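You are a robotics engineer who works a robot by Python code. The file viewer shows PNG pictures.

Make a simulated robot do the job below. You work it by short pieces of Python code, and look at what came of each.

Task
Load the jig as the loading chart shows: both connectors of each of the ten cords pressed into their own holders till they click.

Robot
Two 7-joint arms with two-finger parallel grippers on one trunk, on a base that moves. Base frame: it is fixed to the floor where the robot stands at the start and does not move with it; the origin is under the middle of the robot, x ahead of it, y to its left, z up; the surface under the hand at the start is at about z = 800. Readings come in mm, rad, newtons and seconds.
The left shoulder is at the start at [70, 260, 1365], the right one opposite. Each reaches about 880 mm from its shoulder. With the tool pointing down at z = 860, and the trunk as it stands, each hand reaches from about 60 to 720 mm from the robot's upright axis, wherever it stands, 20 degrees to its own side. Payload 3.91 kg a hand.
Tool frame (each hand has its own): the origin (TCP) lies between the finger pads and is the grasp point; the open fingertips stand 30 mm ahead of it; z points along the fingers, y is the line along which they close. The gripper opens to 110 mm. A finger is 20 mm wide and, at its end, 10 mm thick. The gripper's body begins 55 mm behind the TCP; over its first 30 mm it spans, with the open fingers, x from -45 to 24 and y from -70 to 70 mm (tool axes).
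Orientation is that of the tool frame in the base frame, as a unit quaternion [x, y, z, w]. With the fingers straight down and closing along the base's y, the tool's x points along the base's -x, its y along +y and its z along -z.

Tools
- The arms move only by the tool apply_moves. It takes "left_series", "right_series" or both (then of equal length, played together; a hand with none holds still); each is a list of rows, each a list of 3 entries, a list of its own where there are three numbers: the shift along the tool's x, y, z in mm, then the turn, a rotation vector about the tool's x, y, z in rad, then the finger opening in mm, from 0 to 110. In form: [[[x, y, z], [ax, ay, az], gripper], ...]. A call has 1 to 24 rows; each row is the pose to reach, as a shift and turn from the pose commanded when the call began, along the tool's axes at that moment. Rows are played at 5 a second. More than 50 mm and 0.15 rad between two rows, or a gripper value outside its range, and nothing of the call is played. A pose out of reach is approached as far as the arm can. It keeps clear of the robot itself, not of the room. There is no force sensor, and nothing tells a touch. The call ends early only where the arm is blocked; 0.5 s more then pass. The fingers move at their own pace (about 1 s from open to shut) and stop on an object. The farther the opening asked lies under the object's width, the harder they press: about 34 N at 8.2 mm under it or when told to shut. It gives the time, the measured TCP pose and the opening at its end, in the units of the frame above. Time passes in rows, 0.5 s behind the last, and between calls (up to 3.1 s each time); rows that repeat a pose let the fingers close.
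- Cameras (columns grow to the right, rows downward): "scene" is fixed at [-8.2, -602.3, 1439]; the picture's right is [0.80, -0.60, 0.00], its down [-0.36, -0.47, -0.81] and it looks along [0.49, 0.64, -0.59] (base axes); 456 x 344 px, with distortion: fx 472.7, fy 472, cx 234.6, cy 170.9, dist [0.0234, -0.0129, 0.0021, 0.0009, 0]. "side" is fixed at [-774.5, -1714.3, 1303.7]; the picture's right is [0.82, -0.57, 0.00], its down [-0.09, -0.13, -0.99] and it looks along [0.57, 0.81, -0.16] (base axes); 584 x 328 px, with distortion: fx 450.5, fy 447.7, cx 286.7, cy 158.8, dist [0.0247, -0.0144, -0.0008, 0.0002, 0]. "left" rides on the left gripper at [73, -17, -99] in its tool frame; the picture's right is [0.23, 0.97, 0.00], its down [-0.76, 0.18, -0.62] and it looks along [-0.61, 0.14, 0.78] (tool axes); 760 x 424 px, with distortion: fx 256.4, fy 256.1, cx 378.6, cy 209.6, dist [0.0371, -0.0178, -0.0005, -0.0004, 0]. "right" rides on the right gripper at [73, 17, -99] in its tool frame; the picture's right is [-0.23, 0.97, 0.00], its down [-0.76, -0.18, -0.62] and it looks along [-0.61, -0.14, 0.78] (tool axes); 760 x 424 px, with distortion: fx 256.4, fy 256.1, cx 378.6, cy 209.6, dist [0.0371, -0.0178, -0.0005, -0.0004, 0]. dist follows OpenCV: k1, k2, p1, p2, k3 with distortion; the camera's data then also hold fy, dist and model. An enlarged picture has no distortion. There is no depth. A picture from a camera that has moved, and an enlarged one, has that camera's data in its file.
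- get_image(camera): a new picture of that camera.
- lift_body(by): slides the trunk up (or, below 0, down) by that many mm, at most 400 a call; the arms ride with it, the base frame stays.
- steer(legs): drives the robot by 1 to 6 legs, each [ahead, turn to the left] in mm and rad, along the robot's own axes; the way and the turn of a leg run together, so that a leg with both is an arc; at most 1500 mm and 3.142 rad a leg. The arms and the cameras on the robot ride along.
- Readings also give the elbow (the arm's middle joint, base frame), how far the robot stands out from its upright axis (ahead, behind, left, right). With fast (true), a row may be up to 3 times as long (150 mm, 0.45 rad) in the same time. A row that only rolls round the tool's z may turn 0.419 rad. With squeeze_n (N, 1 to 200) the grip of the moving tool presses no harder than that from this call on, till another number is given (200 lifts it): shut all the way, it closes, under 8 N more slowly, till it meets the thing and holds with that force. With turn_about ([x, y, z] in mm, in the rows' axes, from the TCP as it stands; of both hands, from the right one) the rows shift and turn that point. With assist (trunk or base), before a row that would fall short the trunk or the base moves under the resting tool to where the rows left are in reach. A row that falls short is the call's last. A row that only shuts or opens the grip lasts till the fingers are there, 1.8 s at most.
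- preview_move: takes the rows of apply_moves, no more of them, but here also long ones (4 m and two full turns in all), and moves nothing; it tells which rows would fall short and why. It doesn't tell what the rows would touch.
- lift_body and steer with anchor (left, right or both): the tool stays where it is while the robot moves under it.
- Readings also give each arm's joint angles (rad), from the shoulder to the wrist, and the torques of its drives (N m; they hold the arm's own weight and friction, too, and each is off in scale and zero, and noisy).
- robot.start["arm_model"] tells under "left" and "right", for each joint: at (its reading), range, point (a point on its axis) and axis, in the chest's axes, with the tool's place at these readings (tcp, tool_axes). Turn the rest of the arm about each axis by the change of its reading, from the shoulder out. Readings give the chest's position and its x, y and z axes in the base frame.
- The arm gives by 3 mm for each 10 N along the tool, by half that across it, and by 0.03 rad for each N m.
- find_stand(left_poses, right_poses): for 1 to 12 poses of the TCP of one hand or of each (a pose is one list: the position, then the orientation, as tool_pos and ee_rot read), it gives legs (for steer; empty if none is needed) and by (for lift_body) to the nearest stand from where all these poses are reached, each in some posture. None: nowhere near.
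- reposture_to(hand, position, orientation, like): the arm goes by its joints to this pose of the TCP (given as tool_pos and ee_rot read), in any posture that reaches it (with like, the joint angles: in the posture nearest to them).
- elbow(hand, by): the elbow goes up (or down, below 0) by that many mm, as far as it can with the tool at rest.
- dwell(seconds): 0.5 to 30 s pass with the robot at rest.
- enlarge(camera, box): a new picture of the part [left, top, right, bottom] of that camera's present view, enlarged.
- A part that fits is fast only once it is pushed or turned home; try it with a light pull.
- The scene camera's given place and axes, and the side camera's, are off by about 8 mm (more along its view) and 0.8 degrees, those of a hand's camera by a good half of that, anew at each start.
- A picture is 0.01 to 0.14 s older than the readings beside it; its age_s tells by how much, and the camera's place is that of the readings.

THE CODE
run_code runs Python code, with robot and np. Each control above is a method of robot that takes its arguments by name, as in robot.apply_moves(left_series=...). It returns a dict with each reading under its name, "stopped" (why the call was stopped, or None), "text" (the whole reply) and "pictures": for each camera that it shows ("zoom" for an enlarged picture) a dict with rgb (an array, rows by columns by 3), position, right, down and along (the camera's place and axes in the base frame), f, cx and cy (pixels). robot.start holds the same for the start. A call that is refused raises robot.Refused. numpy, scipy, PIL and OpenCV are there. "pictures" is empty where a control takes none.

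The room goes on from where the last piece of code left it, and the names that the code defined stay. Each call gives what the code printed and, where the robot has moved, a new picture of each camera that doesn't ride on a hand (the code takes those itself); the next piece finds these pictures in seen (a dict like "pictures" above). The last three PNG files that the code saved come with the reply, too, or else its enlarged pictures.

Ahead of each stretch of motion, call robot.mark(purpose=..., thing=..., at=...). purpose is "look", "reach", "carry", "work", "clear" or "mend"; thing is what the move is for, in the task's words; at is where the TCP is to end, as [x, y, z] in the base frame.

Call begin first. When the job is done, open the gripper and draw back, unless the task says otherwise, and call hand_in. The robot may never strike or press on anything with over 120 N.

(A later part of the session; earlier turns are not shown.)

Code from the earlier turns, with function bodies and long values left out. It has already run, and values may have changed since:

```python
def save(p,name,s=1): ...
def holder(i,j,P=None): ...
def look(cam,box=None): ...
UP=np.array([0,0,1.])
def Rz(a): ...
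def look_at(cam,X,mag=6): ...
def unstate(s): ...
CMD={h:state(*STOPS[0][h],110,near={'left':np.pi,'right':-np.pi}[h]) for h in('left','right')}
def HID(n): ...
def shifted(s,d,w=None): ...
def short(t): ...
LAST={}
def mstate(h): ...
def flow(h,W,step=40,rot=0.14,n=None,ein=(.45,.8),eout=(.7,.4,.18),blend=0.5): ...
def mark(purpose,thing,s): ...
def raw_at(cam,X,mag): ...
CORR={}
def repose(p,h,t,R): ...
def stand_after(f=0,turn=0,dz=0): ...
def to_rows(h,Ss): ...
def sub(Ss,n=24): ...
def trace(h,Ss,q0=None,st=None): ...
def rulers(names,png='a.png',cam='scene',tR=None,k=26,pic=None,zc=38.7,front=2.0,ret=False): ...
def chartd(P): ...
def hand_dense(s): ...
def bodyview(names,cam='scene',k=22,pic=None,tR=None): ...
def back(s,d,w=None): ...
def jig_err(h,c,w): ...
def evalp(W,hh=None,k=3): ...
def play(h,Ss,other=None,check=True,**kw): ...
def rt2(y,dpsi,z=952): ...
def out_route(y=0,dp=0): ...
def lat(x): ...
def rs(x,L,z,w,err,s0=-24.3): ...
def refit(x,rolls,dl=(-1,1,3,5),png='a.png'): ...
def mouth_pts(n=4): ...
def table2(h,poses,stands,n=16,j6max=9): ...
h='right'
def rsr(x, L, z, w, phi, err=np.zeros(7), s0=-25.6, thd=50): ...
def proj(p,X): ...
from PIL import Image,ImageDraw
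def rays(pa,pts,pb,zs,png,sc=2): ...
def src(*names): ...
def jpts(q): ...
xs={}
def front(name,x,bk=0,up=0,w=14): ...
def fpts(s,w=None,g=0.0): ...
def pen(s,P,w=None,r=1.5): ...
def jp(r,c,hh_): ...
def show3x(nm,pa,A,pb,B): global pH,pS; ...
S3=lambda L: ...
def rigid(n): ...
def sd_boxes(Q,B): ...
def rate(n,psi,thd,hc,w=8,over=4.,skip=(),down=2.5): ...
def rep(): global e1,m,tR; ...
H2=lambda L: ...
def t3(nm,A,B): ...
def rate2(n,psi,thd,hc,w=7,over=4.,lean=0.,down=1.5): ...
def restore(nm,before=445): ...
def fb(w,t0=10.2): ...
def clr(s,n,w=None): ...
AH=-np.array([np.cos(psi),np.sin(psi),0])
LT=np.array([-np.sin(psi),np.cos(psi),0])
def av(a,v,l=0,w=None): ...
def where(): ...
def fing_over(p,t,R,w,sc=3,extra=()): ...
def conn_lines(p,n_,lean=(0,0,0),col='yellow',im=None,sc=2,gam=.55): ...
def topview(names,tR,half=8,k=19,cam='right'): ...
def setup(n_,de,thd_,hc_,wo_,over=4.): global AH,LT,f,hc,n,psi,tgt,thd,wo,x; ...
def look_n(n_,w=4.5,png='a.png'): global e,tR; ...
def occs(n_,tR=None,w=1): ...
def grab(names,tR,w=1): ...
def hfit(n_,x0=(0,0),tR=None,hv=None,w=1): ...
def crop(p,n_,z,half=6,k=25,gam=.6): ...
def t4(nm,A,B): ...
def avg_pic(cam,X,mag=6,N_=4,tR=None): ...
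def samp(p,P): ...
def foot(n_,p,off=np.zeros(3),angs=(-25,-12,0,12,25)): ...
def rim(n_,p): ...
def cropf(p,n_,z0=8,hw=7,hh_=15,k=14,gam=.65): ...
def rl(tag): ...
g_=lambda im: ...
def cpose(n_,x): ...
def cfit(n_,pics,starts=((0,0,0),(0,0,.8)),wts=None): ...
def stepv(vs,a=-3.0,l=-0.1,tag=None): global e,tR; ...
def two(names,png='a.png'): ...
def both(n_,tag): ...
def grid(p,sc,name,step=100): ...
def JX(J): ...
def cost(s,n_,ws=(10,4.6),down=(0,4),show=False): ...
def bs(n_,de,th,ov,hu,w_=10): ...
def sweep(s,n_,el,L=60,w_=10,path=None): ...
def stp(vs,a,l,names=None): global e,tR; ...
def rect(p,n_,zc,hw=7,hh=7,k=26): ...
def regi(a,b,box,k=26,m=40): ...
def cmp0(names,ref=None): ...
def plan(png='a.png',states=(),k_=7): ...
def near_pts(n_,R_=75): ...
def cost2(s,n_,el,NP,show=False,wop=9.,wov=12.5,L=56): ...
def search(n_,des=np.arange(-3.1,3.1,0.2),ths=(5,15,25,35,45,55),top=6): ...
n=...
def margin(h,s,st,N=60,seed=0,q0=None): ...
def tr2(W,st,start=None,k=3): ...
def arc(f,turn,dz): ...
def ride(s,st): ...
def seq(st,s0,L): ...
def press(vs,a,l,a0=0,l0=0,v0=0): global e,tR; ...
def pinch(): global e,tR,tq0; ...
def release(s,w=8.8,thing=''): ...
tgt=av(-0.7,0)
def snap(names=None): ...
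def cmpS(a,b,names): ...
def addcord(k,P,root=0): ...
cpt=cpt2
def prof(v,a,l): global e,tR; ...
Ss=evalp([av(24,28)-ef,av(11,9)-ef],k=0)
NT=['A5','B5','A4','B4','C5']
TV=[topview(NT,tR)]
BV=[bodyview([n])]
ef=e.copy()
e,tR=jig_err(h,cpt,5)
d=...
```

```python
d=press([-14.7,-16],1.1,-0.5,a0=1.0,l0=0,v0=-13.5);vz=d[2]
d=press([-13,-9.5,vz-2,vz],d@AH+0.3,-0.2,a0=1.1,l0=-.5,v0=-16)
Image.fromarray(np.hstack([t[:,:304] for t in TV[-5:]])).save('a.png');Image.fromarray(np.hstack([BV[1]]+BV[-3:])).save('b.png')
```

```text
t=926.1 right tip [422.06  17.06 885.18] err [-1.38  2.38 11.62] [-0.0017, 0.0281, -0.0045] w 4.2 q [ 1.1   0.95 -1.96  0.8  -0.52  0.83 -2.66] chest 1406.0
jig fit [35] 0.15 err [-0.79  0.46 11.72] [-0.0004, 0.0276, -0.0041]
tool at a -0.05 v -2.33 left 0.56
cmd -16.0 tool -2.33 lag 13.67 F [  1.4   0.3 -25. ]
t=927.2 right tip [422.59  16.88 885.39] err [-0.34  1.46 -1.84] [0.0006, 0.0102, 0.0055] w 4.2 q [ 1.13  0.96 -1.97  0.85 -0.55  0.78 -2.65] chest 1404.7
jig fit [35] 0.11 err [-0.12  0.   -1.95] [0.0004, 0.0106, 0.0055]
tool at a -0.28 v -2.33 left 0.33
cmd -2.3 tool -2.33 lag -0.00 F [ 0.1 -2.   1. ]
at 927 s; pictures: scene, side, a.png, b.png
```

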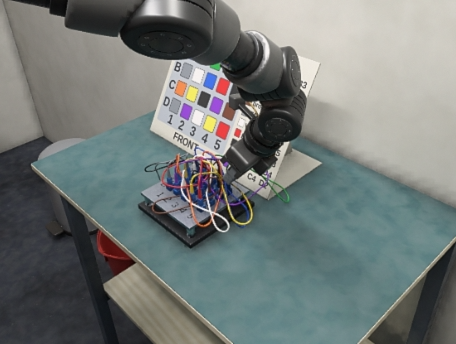

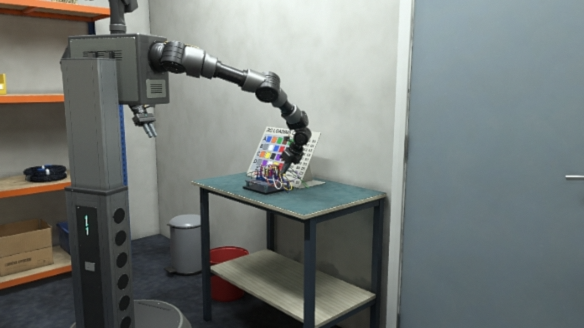

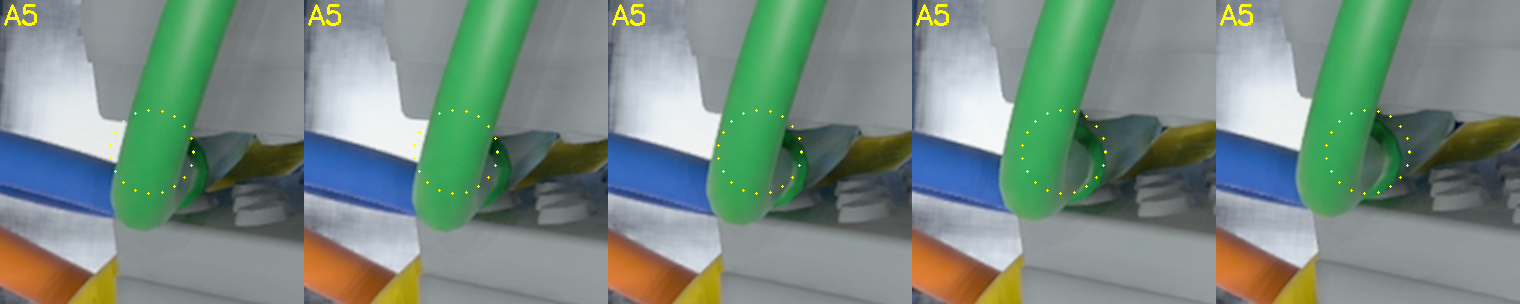

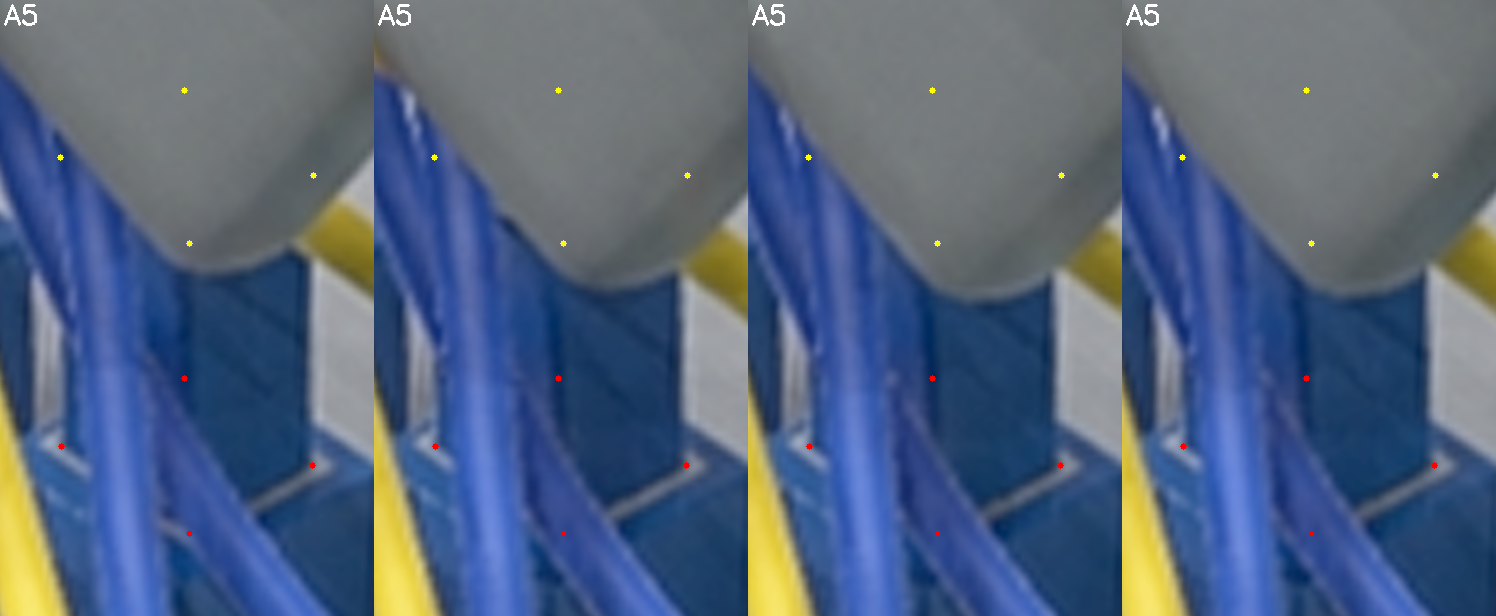

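```python
s=CMD[h].copy();s=shifted(s,0.3*AH-0.1*LT);mark('clear','green connector in A5',av(34,34));release(s,9.0)
Ss=[av(a,v,0,9.0)-ef for a,v in((2.5,-1.5),(8,2),(16,11),(25,23),(31,31),(34,35))];play(h,Ss,squeeze_n=200)
e,tR=jig_err(h,cpt,9.0);where()
Image.fromarray(np.vstack([g_(rulers(['A5','A4','A3','B5','C5'],ret=True))[:,:1520],topview(['A5','A4','A3','B5','C5'],tR)])).save('a.png');Image.fromarray(g_(bodyview(['A5','A4','A3','B5']))).save('b.png')
save(repose(raw_at(h,holder(*HID('A4'))+30*UP,3.),h,*tR),'c.png',1.8)
```

```text
t=928.2 right tip [422.59  15.87 884.42] err [-0.51  0.72 -2.8 ] [-0.0032, 0.0088, 0.0025] w 5.0 q [ 1.12  0.97 -1.97  0.85 -0.54  0.78 -2.65] chest 1405.0
t=929.6 right tip [421.99  15.9  885.73] err [-1.11  0.74 -1.49] [-0.0044, 0.0033, 0.0053] w 5.1 q [ 1.13  0.97 -1.97  0.86 -0.55  0.78 -2.65] chest 1405.0
t=931.2 right tip [428.98 -15.75 922.65] err [-2.41  1.5  -1.91] [-0.004, 0.0065, 0.0053] w 8.3 q [ 1.23  1.04 -2.03  0.89 -0.61  0.82 -2.69] chest 1405.0
jig fit [46] 0.25 err [-1.1  -0.4  -1.36] [-0.0044, 0.0052, 0.0059]
tool at a 33.60 v 35.59 left 1.57
at 931 s; pictures: scene, side, a.png, b.png, c.png
```

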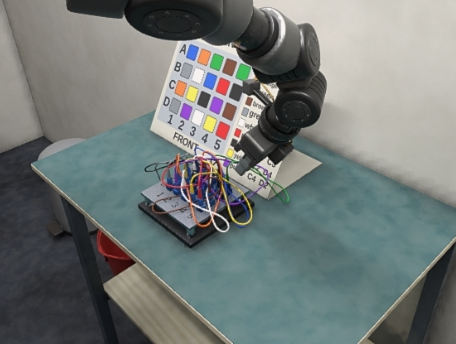

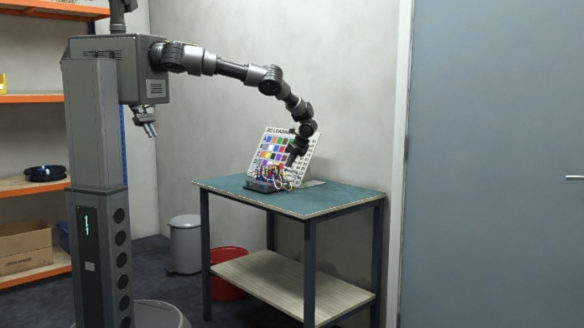

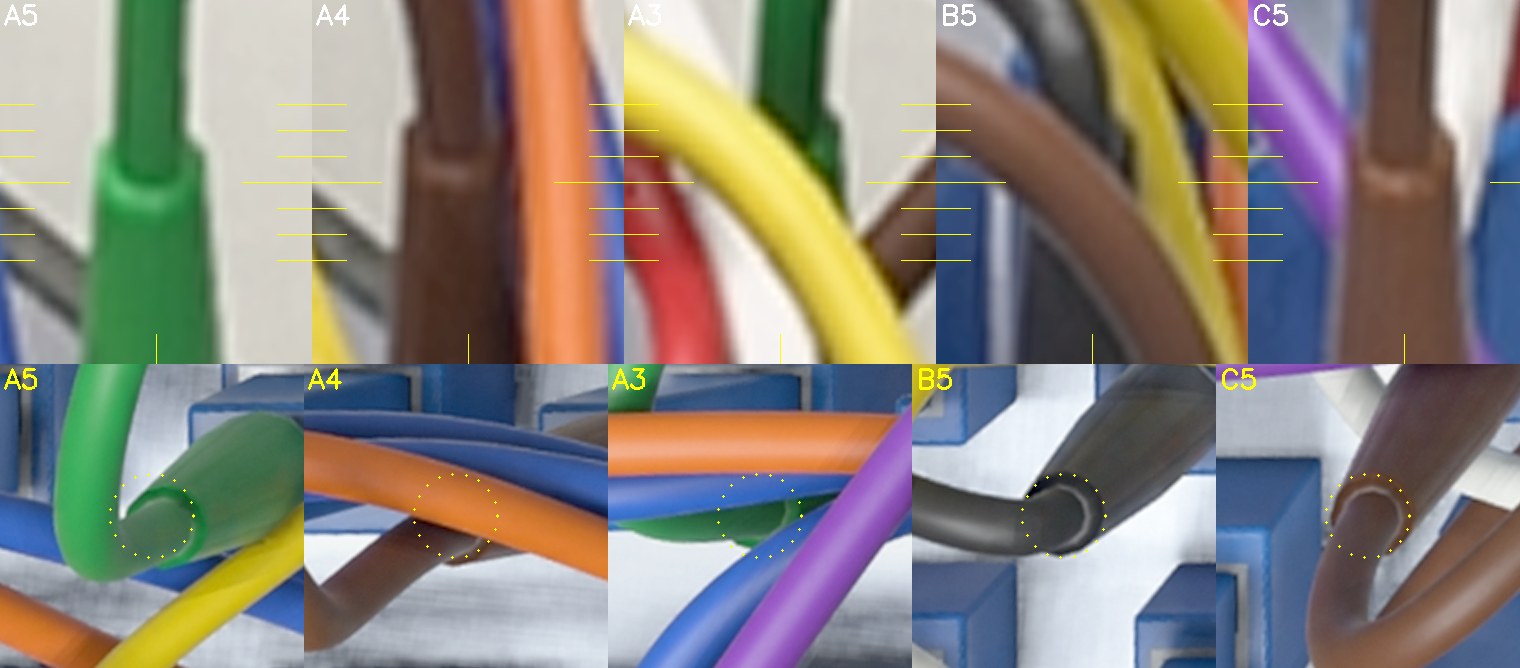

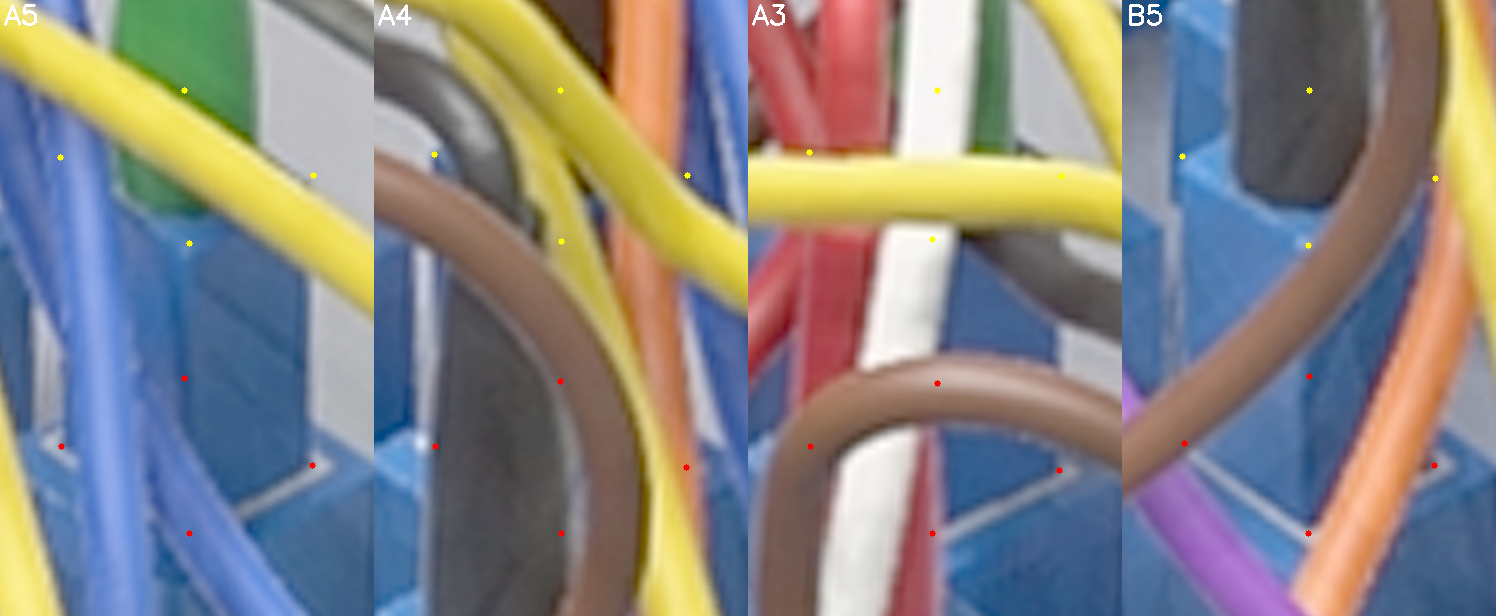

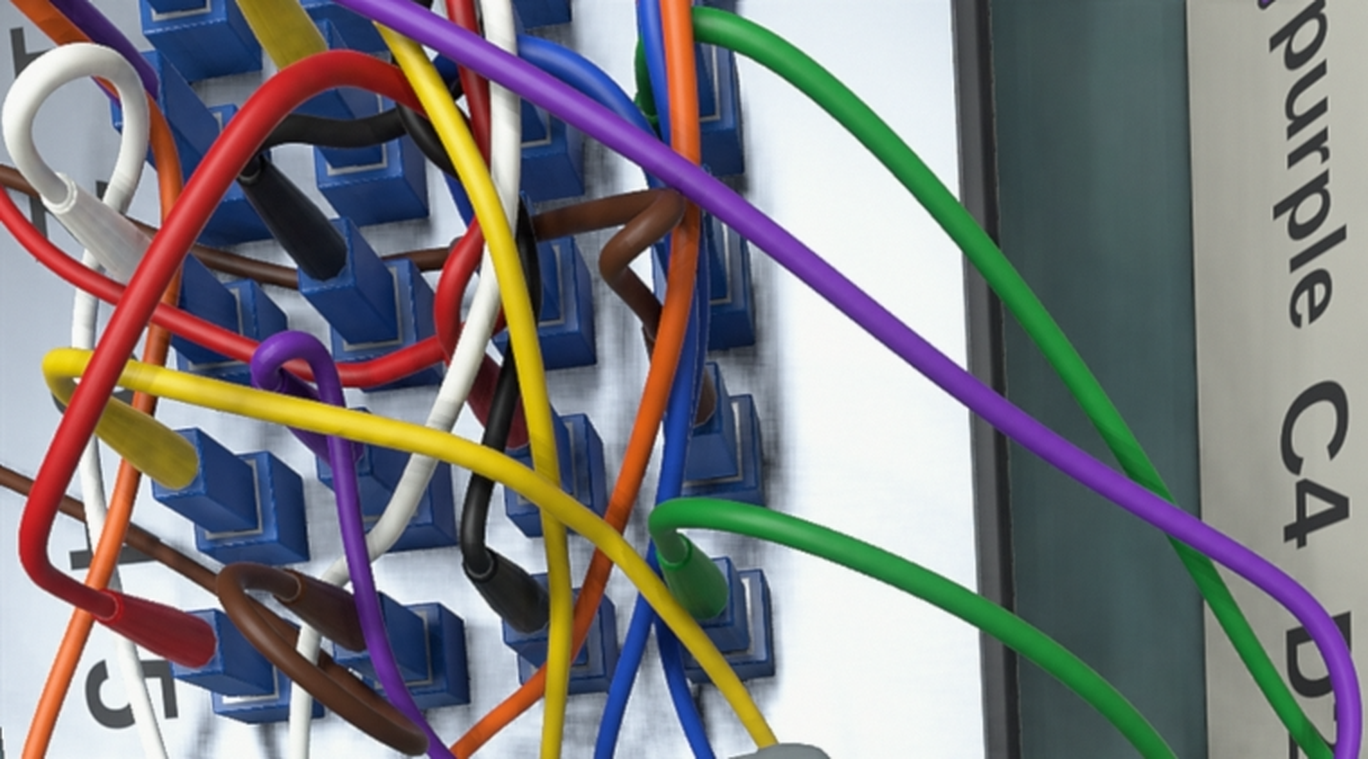

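```python
src('to_stand');src('short');src('cur_stand');src('resync');src('sub');src('report')
for n_ in('A3','A4'):
    xs[n_]=np.array([0,0,.5]);NP=near_pts(n_);print(n_)
    for de in(-2.3,-2.5,-2.7,-2.9,-3.1,3.0,2.8,2.6):
        row=[]
        for th in(32,45,58):
            row.append(min((round(float(cost2(bs(n_,de,th,4.2,hu),n_,np.radians(el),NP)),1),el,hu) for el in {90-th,8} for hu in(33.5,29)))
        print(de,row)
```

```text
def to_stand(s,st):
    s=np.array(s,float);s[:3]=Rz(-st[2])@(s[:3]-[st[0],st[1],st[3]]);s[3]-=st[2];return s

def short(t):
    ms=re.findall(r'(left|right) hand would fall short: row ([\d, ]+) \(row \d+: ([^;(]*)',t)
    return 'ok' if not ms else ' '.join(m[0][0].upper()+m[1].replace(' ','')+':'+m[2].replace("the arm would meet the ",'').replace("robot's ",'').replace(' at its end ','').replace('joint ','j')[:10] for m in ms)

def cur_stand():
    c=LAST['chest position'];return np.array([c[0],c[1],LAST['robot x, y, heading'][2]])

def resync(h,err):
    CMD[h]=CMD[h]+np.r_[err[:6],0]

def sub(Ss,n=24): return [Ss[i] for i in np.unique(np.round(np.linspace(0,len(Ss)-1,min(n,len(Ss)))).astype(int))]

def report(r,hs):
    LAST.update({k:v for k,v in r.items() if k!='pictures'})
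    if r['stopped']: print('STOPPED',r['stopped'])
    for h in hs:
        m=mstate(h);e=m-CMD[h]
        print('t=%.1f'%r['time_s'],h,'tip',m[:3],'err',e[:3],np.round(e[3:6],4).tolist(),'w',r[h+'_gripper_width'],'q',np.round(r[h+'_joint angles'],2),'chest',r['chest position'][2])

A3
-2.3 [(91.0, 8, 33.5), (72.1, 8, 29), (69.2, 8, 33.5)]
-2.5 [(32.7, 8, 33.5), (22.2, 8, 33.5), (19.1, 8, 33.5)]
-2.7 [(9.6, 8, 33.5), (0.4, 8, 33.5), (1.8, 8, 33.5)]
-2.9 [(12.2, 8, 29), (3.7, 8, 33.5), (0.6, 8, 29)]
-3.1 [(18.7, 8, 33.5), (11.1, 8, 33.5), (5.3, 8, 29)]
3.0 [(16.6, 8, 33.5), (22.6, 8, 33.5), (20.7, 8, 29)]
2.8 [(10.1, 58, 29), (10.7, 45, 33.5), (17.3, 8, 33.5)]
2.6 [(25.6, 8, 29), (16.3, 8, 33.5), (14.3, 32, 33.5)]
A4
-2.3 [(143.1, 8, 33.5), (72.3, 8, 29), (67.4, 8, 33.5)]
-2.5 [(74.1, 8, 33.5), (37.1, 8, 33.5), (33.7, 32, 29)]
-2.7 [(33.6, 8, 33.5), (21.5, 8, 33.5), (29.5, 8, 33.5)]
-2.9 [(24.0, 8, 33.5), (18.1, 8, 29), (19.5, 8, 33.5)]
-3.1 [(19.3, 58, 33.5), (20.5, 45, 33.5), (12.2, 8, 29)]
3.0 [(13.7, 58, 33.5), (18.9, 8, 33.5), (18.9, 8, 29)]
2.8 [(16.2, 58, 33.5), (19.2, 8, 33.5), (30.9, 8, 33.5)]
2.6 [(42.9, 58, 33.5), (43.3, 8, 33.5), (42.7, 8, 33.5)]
at 931 s; pictures: none, as the robot has not moved
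```

```python
PO={'C2':bs('C2',-1.5,20,5.5,22),'C1':bs('C1',-1.2,45,3.8,22),'B1':bs('B1',-1.35,50,3.8,22),'A3':bs('A3',-2.75,45,4,22),'A4':bs('A4',-3.15,35,4,22)}
print({k:round(chartd(hand_dense(s))) for k,s in PO.items()},{k:round(chartd(hand_dense(shifted(s,-30*np.array([np.cos(s[3]),np.sin(s[3]),0]))))) for k,s in PO.items()})
def pvst(Ss,st):
    b=stand_after();out=[]
    for s in Ss:
        s=np.array(s,float);s[:3]=Rz(b[2]-st[2])@(s[:3]-[st[0],st[1],st[3]])+[b[0],b[1],b[3]];s[3]+=b[2]-st[2];out.append(s)
    return short(robot.preview_move(**{h+'_series':to_rows(h,out)})['text'])
mid=np.array([300,0,1000,.2,.3,0,9])
for f_,tn,dz in((100,.2,60),(100,.2,100),(140,.2,60),(140,.2,100),(140,.1,80),(180,.1,80),(180,.2,80),(180,.2,120),(140,.3,80),(220,.1,100)):
    st=arc(f_,tn,dz);W=[mid,back(PO['C2'],80),PO['C2'],back(PO['C1'],50),PO['C1'],back(PO['B1'],40),PO['B1'],shifted(PO['B1'],[20,30,40,]),back(PO['A3'],50),PO['A3'],back(PO['A4'],50),PO['A4']]
    print(f_,tn,dz,[margin(h,s,st,N=30)[0] for s in PO.values()],pvst(W,st))
```

```text
{'C2': 124, 'C1': 128, 'B1': 94, 'A3': 3, 'A4': 32} {'C2': 126, 'C1': 137, 'B1': 100, 'A3': 1, 'A4': 6}
100 0.2 60 [0.39, 0.18, 0.12, -1.0, -1.0] R9,10,11,12:j3, 5
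100 0.2 100 [0.45, 0.29, 0.24, -1.0, -1.0] R9,10,11,12:j3
140 0.2 60 [0.44, 0.17, 0.1, -1.0, -1.0] R9,10,11:j3
140 0.2 100 [0.51, 0.27, 0.21, -1.0, -1.0] R9,10,11:j3
140 0.1 80 [0.38, 0.2, 0.14, -1.0, -1.0] R9,10,11,12:j3, 5
180 0.1 80 [0.42, 0.18, 0.12, -1.0, -1.0] R9,10,11:j3
180 0.2 80 [0.53, 0.21, 0.14, -1.0, -1.0] R9,10:j3
180 0.2 120 [0.61, 0.32, 0.25, -1.0, -1.0] R9,10,11:j3
140 0.3 80 [0.56, 0.25, 0.17, -1.0, -1.0] R9,10,11:j3
220 0.1 100 [0.51, 0.23, 0.15, -1.0, -1.0] R9:j3
at 931 s; pictures: scene, side
```

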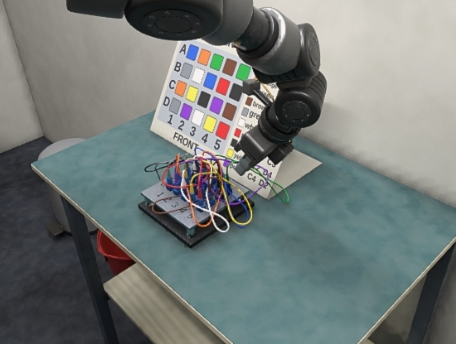

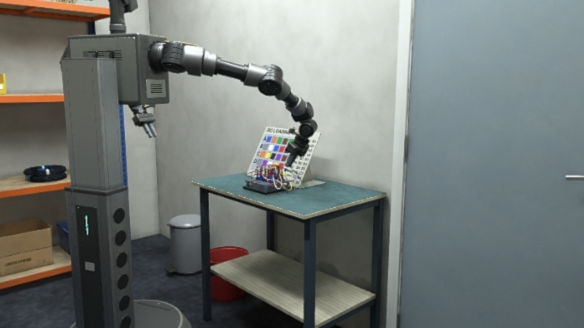

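```python
import time;t0=time.time()
def cd2(s):
    A=-np.array([np.cos(s[3]),np.sin(s[3]),0]);return min(chartd(hand_dense(shifted(s,d))) for d in(-6*UP,8*A))
for n_ in('A3','A4'):
    NP=near_pts(n_);print(n_)
    for de in(-2.5,-2.65,-2.8,-2.95,-3.1,3.0,2.85,2.7,2.5):
        row=[]
        for th in(10,18,25,32):
            c,el,hu,ov=min((round(float(cost2(bs(n_,de,th,ov,hu),n_,np.radians(el),NP)),1),el,hu,ov) for el in {90-th,30} for hu in(33.5,) for ov in(3.8,))
            row.append((c,el,round(cd2(bs(n_,de,th,ov,hu)))))
        print(de,row)
print(time.time()-t0)
```

```text
A3
-2.5 [(71.1, 30, 64), (59.5, 30, 52), (43.4, 30, 42), (31.7, 30, 32)]
-2.65 [(52.4, 30, 66), (47.5, 30, 54), (18.8, 30, 43), (9.0, 30, 33)]
-2.8 [(51.0, 30, 71), (36.9, 30, 58), (20.9, 30, 47), (8.2, 30, 36)]
-2.95 [(46.7, 30, 77), (28.5, 30, 64), (20.9, 30, 53), (15.7, 30, 40)]
-3.1 [(38.6, 30, 85), (23.2, 30, 71), (19.5, 30, 60), (17.7, 30, 44)]
3.0 [(36.0, 80, 80), (24.9, 72, 66), (19.5, 30, 55), (16.1, 30, 42)]
2.85 [(33.3, 80, 73), (28.3, 72, 60), (17.4, 65, 49), (10.9, 58, 37)]
2.7 [(33.2, 30, 68), (32.4, 30, 55), (25.8, 30, 44), (13.1, 30, 34)]
2.5 [(59.4, 80, 64), (59.7, 30, 52), (58.4, 30, 42), (50.6, 30, 32)]
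A4
-2.5 [(67.1, 80, 64), (77.0, 72, 52), (79.3, 30, 42), (71.5, 30, 32)]
-2.65 [(51.4, 80, 66), (57.8, 30, 54), (47.8, 30, 43), (36.0, 30, 33)]
-2.8 [(49.7, 80, 71), (47.2, 72, 58), (33.5, 30, 47), (25.0, 30, 36)]
-2.95 [(43.2, 80, 77), (31.3, 72, 64), (23.3, 65, 53), (22.3, 58, 40)]
-3.1 [(32.0, 80, 86), (19.8, 72, 73), (18.2, 30, 61), (18.9, 30, 44)]
3.0 [(20.2, 80, 80), (14.8, 72, 66), (13.5, 65, 55), (13.4, 58, 42)]
2.85 [(17.8, 80, 73), (14.6, 72, 60), (15.3, 65, 49), (14.0, 58, 37)]
2.7 [(20.5, 30, 68), (21.2, 72, 55), (21.4, 65, 44), (21.7, 58, 34)]
2.5 [(34.3, 30, 64), (53.4, 30, 52), (72.1, 30, 42), (80.1, 30, 32)]
8.089642524719238
at 931 s; pictures: none, as the robot has not moved
```

```python
src('hand_fine')
PO['A3']=bs('A3',-2.8,32,3.8,26);PO['A4']=bs('A4',-3.25,28,4,26)
def margin2(s,st):
    return max((margin(h,s,st,N=30,q0=q) for q in(np.array([1.3,.4,-2.0,1.,-1.,.3,1.2]),np.array([1.5,.7,-2.2,.9,-.9,.9,2.4]))),key=lambda r:r[0])
for f_,tn,dz in((140,.2,60),(140,.2,100),(180,.1,80),(180,.2,80),(180,.2,120),(140,.3,80),(220,.1,100),(220,.2,100),(180,.3,100),(260,.1,120)):
    st=arc(f_,tn,dz);W=[mid,back(PO['C2'],80),PO['C2'],back(PO['C1'],50),PO['C1'],back(PO['B1'],40),PO['B1'],shifted(PO['B1'],[20,30,40,]),back(PO['A3'],50),PO['A3'],back(PO['A4'],50),PO['A4']]
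    print(f_,tn,dz,np.round(st[:2]),[margin2(s,st)[0] for s in PO.values()],np.round(margin2(PO['A3'],st)[1],2),pvst(W,st))
```

```text
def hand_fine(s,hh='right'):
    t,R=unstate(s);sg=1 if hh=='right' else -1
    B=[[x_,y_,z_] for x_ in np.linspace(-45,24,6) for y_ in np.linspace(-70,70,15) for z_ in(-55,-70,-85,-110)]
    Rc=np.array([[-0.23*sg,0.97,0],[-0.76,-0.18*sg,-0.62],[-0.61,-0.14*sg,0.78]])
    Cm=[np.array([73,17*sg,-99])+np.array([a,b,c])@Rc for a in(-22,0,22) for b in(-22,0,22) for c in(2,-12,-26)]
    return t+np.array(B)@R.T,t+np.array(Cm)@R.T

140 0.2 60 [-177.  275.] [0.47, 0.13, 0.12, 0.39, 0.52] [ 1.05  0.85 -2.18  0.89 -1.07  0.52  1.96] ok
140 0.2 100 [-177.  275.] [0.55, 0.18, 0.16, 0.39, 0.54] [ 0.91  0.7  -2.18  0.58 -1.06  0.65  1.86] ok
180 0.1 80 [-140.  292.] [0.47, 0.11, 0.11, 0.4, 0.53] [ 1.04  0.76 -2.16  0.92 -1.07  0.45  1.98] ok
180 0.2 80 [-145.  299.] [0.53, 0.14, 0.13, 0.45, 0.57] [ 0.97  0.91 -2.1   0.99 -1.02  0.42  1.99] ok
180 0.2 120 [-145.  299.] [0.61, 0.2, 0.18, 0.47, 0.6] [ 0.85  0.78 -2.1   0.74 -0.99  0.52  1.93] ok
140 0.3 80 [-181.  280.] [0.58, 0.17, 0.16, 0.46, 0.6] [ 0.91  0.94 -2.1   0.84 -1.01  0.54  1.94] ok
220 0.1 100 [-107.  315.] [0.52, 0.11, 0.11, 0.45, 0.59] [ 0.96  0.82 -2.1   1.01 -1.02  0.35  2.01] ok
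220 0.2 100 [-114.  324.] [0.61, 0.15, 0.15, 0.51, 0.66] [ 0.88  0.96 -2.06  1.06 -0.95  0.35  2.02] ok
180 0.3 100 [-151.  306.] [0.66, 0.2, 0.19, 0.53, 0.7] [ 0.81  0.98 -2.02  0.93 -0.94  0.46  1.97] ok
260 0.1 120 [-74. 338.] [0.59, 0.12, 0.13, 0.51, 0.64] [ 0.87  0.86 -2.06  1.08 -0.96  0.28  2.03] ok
at 931 s; pictures: scene, side
```

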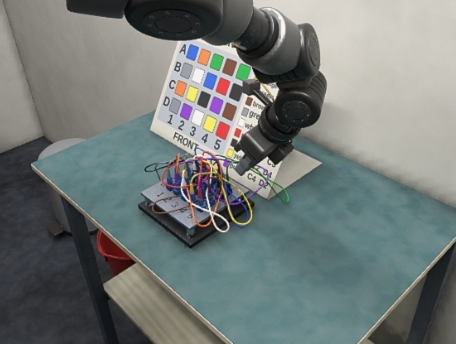

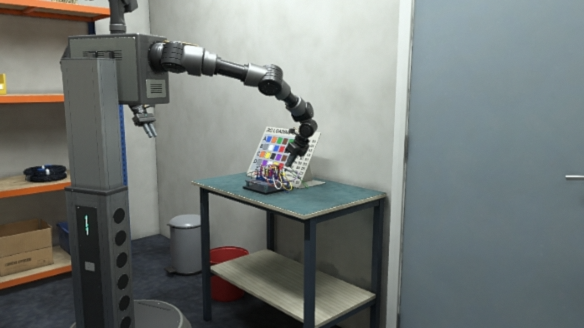

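```python
src('onz')
ps=look('scene');pd_=look('side')
def on(p,u,v,z):
    d=p['along']+(u-p['cx'])/p['f']*p['right']+(v-p['cy'])/p['f']*p['down'];return np.round(p['position']+d*(z-p['position'][2])/d[2])
print('table corners',on(ps,32,165,800),on(ps,285,343,800),on(ps,175,112,800))
print('wall foot',on(ps,0,158,0),on(ps,45,137,0))
print('bucket rim',on(ps,98,240,280),on(pd_,229,301,0),'bin',on(pd_,186,274,0),'shelf',on(pd_,10,305,0),on(pd_,135,272,0),'legs',on(pd_,207,325,0))
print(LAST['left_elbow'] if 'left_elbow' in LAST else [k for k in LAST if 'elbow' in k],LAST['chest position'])
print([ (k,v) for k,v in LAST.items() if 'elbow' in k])
save(pd_,'a.png',2.5)
```

```text
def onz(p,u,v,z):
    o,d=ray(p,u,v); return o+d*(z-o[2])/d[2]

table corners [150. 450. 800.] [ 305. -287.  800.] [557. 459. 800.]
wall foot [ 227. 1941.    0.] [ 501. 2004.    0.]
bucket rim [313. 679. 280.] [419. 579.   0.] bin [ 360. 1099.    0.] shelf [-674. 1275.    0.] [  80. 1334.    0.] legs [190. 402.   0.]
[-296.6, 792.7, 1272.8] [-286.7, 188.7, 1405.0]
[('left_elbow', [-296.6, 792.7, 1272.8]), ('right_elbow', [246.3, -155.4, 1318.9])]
at 931 s; pictures: a.png
```

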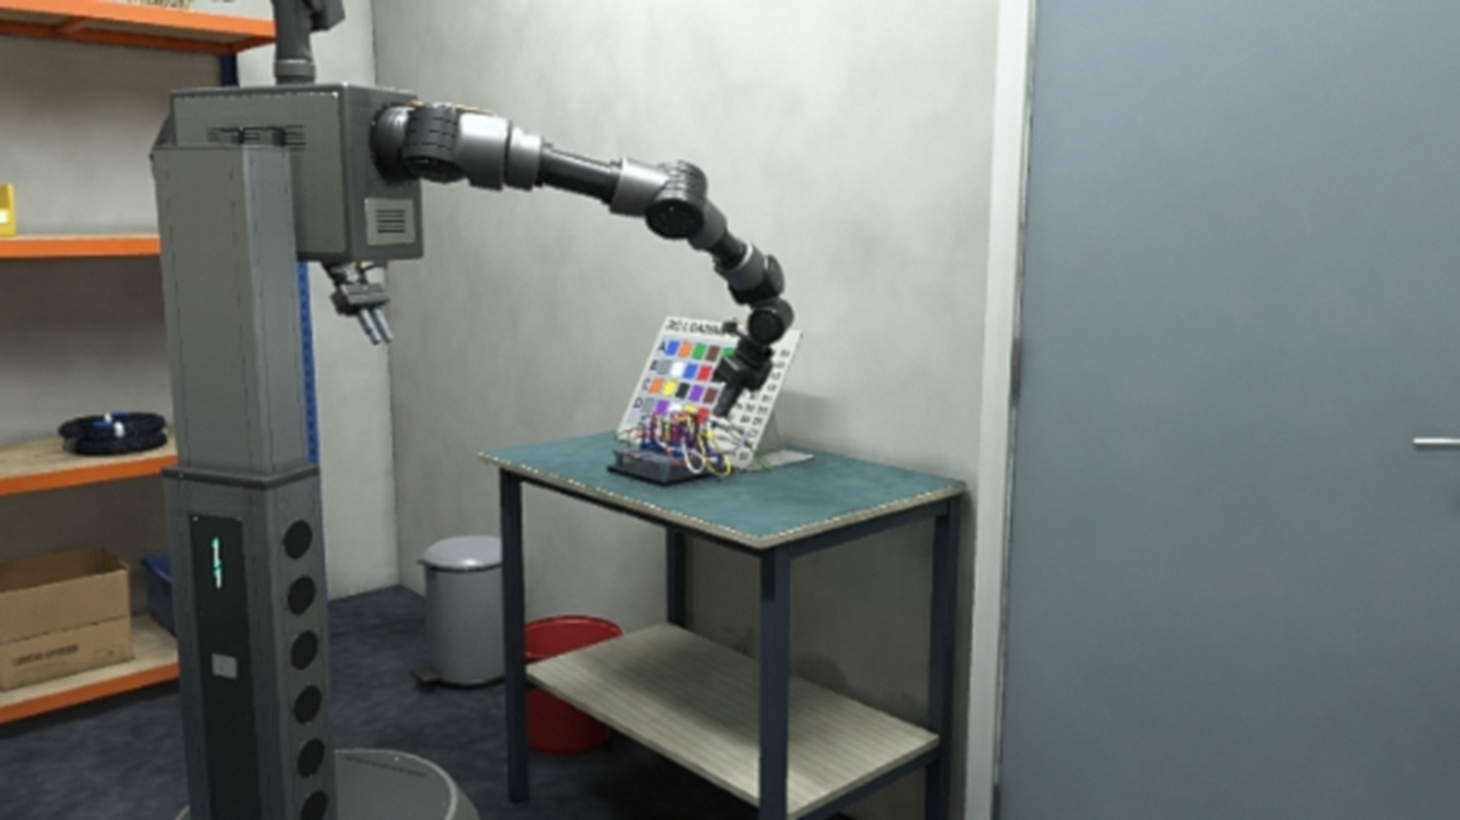

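```python
st=arc(140,.3,90);sU=shifted(CMD[h],[0,0,90]);print(st,margin(h,sU,st),pvst([sU],st),round(chartd(hand_dense(sU))))
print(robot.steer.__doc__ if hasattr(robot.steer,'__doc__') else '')
src('moved');src('arc_stand')
xs['C2']=np.array([0,0,.55]);sC=bs('C2',-1.5,20,5.5,33.5,12);pre=back(sC,75)
old=CMD[h].copy();CMD[h]=sU
W=[np.array([365,-15,1005,.6,.35,0,10]),np.array([335,70,985,-.6,.3,0,11]),pre];Ss=flow(h,W);CMD[h]=old
T=trace(h,[sU]+Ss,st=st);print(len(Ss),np.round(T[::3],2),np.round(np.abs(np.diff(T[1:,:7],axis=0)).max(0),2),min(chartd(hand_dense(s)) for s in Ss),pvst([sU]+sub(Ss,23),st))
```

```text
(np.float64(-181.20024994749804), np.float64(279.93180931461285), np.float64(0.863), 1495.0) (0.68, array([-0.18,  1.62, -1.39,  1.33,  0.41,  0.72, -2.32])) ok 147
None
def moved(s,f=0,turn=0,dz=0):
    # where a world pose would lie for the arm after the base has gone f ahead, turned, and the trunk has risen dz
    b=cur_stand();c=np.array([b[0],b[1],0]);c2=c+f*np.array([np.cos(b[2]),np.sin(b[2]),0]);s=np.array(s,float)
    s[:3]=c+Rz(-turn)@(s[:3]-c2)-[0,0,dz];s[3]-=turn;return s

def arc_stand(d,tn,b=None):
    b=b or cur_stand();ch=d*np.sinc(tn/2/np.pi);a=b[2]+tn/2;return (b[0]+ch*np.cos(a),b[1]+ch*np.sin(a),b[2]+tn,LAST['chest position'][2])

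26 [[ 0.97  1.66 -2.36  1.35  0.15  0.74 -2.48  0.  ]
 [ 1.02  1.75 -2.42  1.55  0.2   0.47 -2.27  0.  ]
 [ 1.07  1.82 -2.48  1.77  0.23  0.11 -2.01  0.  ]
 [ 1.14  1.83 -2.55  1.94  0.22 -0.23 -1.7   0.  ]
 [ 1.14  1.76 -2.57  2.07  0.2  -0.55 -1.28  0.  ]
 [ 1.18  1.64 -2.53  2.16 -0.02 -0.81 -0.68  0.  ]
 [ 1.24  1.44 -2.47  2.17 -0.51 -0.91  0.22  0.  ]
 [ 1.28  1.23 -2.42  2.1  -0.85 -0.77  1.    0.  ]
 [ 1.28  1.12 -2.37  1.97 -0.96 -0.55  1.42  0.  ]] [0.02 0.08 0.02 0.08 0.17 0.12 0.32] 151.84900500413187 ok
at 931 s; pictures: scene, side
```

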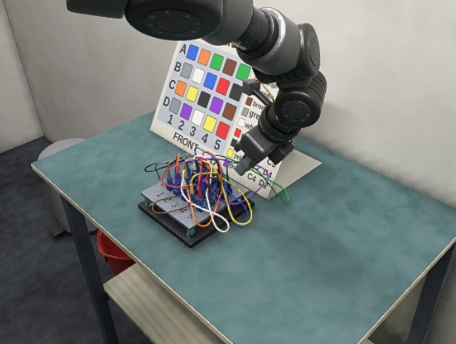

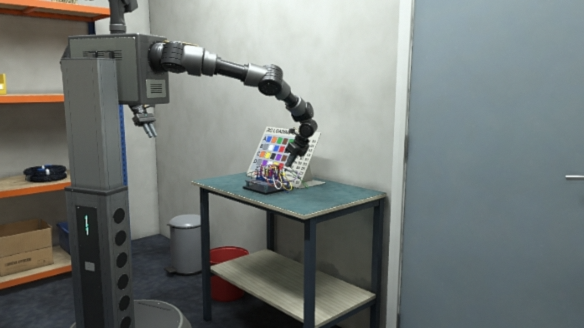

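```python
for n_ in ['refit','jig_shift','measure','mstate','to_rows','rs','rsr','repo']:
    try: src(n_)
    except Exception as ex: print(n_,'??',ex)
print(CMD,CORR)
```

```text
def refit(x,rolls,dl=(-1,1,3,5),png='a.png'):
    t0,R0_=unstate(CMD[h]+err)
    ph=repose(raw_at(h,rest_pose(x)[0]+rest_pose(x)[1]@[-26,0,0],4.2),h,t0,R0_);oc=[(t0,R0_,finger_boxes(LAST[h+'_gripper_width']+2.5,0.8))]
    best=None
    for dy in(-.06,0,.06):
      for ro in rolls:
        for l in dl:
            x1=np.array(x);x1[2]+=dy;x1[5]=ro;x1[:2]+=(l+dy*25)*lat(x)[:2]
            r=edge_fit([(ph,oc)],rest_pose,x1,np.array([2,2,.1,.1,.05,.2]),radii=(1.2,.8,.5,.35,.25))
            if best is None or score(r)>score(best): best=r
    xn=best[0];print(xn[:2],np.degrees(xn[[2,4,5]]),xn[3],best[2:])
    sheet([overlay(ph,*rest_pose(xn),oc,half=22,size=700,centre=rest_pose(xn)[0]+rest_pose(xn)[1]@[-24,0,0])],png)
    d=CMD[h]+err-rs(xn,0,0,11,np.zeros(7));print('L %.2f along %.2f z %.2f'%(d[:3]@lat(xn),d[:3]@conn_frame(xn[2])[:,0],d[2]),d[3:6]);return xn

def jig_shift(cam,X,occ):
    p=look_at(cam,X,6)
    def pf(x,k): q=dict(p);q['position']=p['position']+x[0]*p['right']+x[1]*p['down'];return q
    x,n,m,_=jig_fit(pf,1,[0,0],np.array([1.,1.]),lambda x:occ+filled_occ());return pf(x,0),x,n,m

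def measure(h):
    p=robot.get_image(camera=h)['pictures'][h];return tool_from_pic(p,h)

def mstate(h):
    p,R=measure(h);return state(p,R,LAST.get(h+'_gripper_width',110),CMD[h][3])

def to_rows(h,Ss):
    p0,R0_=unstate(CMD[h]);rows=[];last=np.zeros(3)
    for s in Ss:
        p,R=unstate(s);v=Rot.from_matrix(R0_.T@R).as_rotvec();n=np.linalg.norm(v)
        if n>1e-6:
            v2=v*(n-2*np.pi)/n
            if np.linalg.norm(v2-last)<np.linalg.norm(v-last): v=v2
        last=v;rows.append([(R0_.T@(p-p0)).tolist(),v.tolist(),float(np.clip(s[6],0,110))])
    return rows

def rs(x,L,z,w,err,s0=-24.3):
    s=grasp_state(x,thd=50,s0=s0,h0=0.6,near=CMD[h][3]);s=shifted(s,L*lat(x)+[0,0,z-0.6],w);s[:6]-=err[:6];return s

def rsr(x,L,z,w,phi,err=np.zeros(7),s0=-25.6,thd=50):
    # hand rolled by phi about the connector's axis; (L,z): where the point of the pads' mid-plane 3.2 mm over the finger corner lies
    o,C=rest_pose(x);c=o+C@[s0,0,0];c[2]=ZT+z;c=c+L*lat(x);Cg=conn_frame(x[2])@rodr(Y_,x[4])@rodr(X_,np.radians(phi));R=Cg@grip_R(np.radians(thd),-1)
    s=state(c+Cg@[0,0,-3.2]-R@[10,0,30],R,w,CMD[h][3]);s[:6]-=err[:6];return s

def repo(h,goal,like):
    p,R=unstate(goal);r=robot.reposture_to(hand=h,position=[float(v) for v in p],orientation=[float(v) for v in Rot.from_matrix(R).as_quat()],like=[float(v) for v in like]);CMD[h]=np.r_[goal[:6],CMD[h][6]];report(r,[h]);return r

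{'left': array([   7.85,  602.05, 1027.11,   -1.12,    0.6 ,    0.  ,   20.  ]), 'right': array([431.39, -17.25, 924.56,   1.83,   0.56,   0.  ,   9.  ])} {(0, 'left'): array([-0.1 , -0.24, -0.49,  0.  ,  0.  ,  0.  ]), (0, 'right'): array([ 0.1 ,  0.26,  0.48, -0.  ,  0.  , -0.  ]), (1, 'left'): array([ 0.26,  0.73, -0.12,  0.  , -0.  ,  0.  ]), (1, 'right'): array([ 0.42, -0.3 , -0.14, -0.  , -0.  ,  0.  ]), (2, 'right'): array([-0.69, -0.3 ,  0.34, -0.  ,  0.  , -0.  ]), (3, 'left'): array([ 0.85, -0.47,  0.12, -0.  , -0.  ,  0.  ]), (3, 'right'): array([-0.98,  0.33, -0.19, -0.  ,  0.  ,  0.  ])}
at 931 s; pictures: none, as the robot has not moved
```

```python
robot.mark(purpose='reach',thing='yellow connector in C2',at=[round(float(v),1) for v in unstate(pre)[0]])
e_prev=mstate(h)-CMD[h];e_prev[6]=0
r=robot.lift_body(by=90);LAST.update({k:v for k,v in r.items() if k!='pictures'});print(r['stopped'],r['chest position'],mstate(h))
r=robot.steer(legs=[[140,0.3]],anchor='right');LAST.update({k:v for k,v in r.items() if k!='pictures'});print(r['text'][:900])
m=mstate(h);print(m,e_prev)
```

```text
None [-284.4, 188.1, 1428.6] [430.9  -15.88 947.2    1.83   0.56   0.01   8.3 ]
time_s: 936.0
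left_tool_pos: [-33.7, 772.1, 1077.5]
left_ee_rot: [0.878, -0.378, 0.27, 0.116]
left_gripper_width: 20.3
left_joint angles: [1.031, 0.822, -1.171, 1.806, -1.22, 0.079, -2.386]
left_joint torques: [23.41, 4.17, 9.42, 4.82, 1.07, 0.21, 0.0]
left_elbow: [-369.8, 853.6, 1294.3]
right_tool_pos: [432.6, -34.6, 974.1]
right_ee_rot: [0.588, 0.76, 0.167, -0.22]
right_gripper_width: 8.3
right_joint angles: [0.773, 1.646, -2.211, 1.358, 0.222, 0.73, -2.436]
right_joint torques: [1.63, 17.98, 2.63, -0.54, 0.55, 0.5, 0.05]
right_elbow: [340.3, -97.9, 1417.7]
trunk travel left (down, up): [-939.0, 1.0]
robot x, y, heading: [-178.6, 282.3, 0.86]
stands out: [539.0, 284.0, 597.0, 805.0]
chest position: [-181.2, 277.8, 1429.2]
chest axes: [[0.6499, 0.76, -0.0004], [-0.76, 0.6499, 0.0001], [0.0004, 0.0002, 1.0]]
[429.59 -17.75 946.99   1.83   0.56   0.     8.3 ] [-2.41  1.5  -1.91 -0.    0.01  0.01  0.  ]
at 936 s; pictures: scene, side
```

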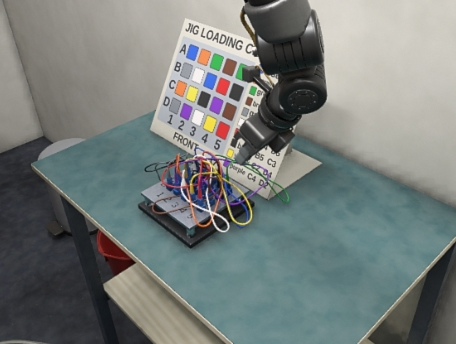

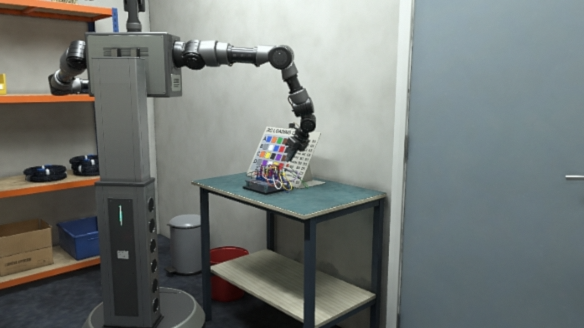

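```python
CMD[h]=np.r_[m[:3]-[-.8,.3,-.8],m[3]+.002,m[4]-.005,m[5]-.004,9.0];CMD['left']=np.r_[mstate('left')[:6],20]
e,tR=jig_err(h,cpt,9)
st=stand_after();print([margin2(s,st)[0] for s in PO.values()])
W=[np.array([365,-15,975,.6,.35,0,10]),np.array([330,65,975,-.6,.3,0,11]),pre];Ss=evalp(W)
for nm,s in(('C1',PO['C1']),('B1',PO['B1']),('B1 45',bs('B1',-1.35,45,3.8,22))):
    print(nm,pvst([W[0],W[1],pre,PO['C2'],back(PO['C2'],50),back(s,50),s],st))
```

```text
jig fit [47] 0.19 err [-0.57 -0.68 -0.12] [-0.0012, 0.0059, 0.0042]
[0.46, 0.1, 0.11, 0.4, 0.54]
26 ok q3 max -1.81 j5 min -1.39 j6 min -0.90 j2 min 1.27 end [ 1.08  1.27 -1.81  2.11 -1.39 -0.5   1.56]
[[ 0.78  1.67 -2.2   1.41  0.21  0.67 -2.41]
 [ 0.81  1.78 -2.25  1.66  0.26  0.34 -2.16]
 [ 0.85  1.85 -2.29  1.89  0.25 -0.01 -1.89]
 [ 0.88  1.87 -2.29  2.08  0.2  -0.34 -1.55]
 [ 0.9   1.83 -2.23  2.22  0.05 -0.64 -1.09]
 [ 0.9   1.72 -2.05  2.31 -0.38 -0.87 -0.34]
 [ 0.96  1.51 -1.89  2.32 -1.05 -0.87  0.67]
 [ 1.04  1.35 -1.84  2.24 -1.34 -0.68  1.29]
 [ 1.08  1.28 -1.82  2.12 -1.39 -0.52  1.55]]
dq [0.03 0.07 0.07 0.09 0.24 0.12 0.35] chart 121 jig [[172, 140, 203], [243, 196, 292]]
C1 ok
B1 ok
B1 45 ok
at 936 s; pictures: scene, side, 10151_zoom.png
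```

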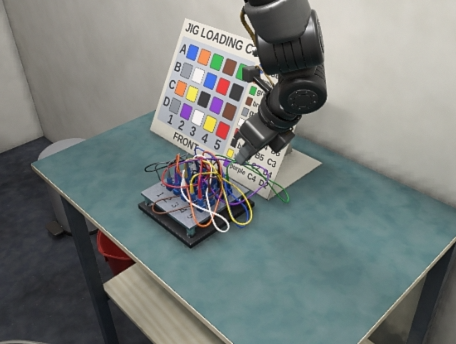

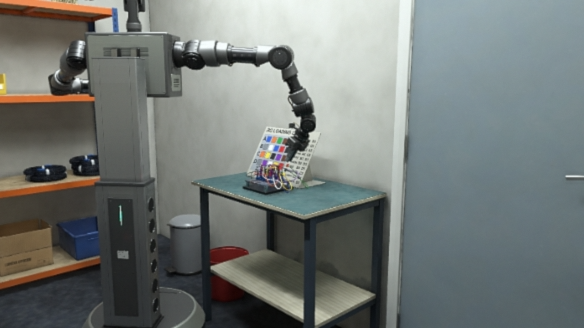

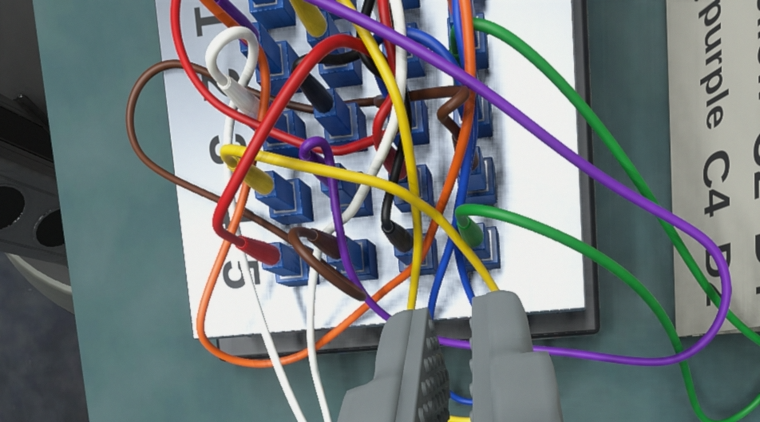

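```python
print([clr(s,'C2')[1] for s in Ss if clr(s,'C2')[1]],min(s[2] for s in Ss[3:]))
mark('reach','yellow connector in C2',pre);play(h,Ss,squeeze_n=200)
cpt=holder(1.8,1.2);e,tR=jig_err(h,cpt,12)
pH=repose(raw_at(h,holder(*HID('C2'))+35*UP,2.6),h,*tR);save(pH,'a.png',2);print(pH['position'])
Image.fromarray(np.vstack([topview(['A1','A2','A3','A4','A5'],tR),topview(['B1','B2','B3','B4','B5'],tR),topview(['C1','C2','C3','C4','C5'],tR),topview(['D1','D2','D3','D4','D5'],tR)])).save('b.png')
pS=look_at('scene',holder(*HID('C1'))+40*UP,mag=6);save(pS,'c.png',3)
```

```text
[] 957.3607649680424
t=942.8 right tip [358.52 114.03 960.5 ] err [-0.75  0.7   0.79] [-0.0027, -0.008, -0.0066] w 11.3 q [ 1.12  1.28 -1.86  2.13 -1.37 -0.49  1.56] chest 1426.6
jig fit [56] 0.28 err [-0.32 -0.08  1.21] [-0.0026, -0.0068, -0.0058]
[ 346.7    90.55 1101.53]
at 943 s; pictures: scene, side, a.png, b.png, c.png
```

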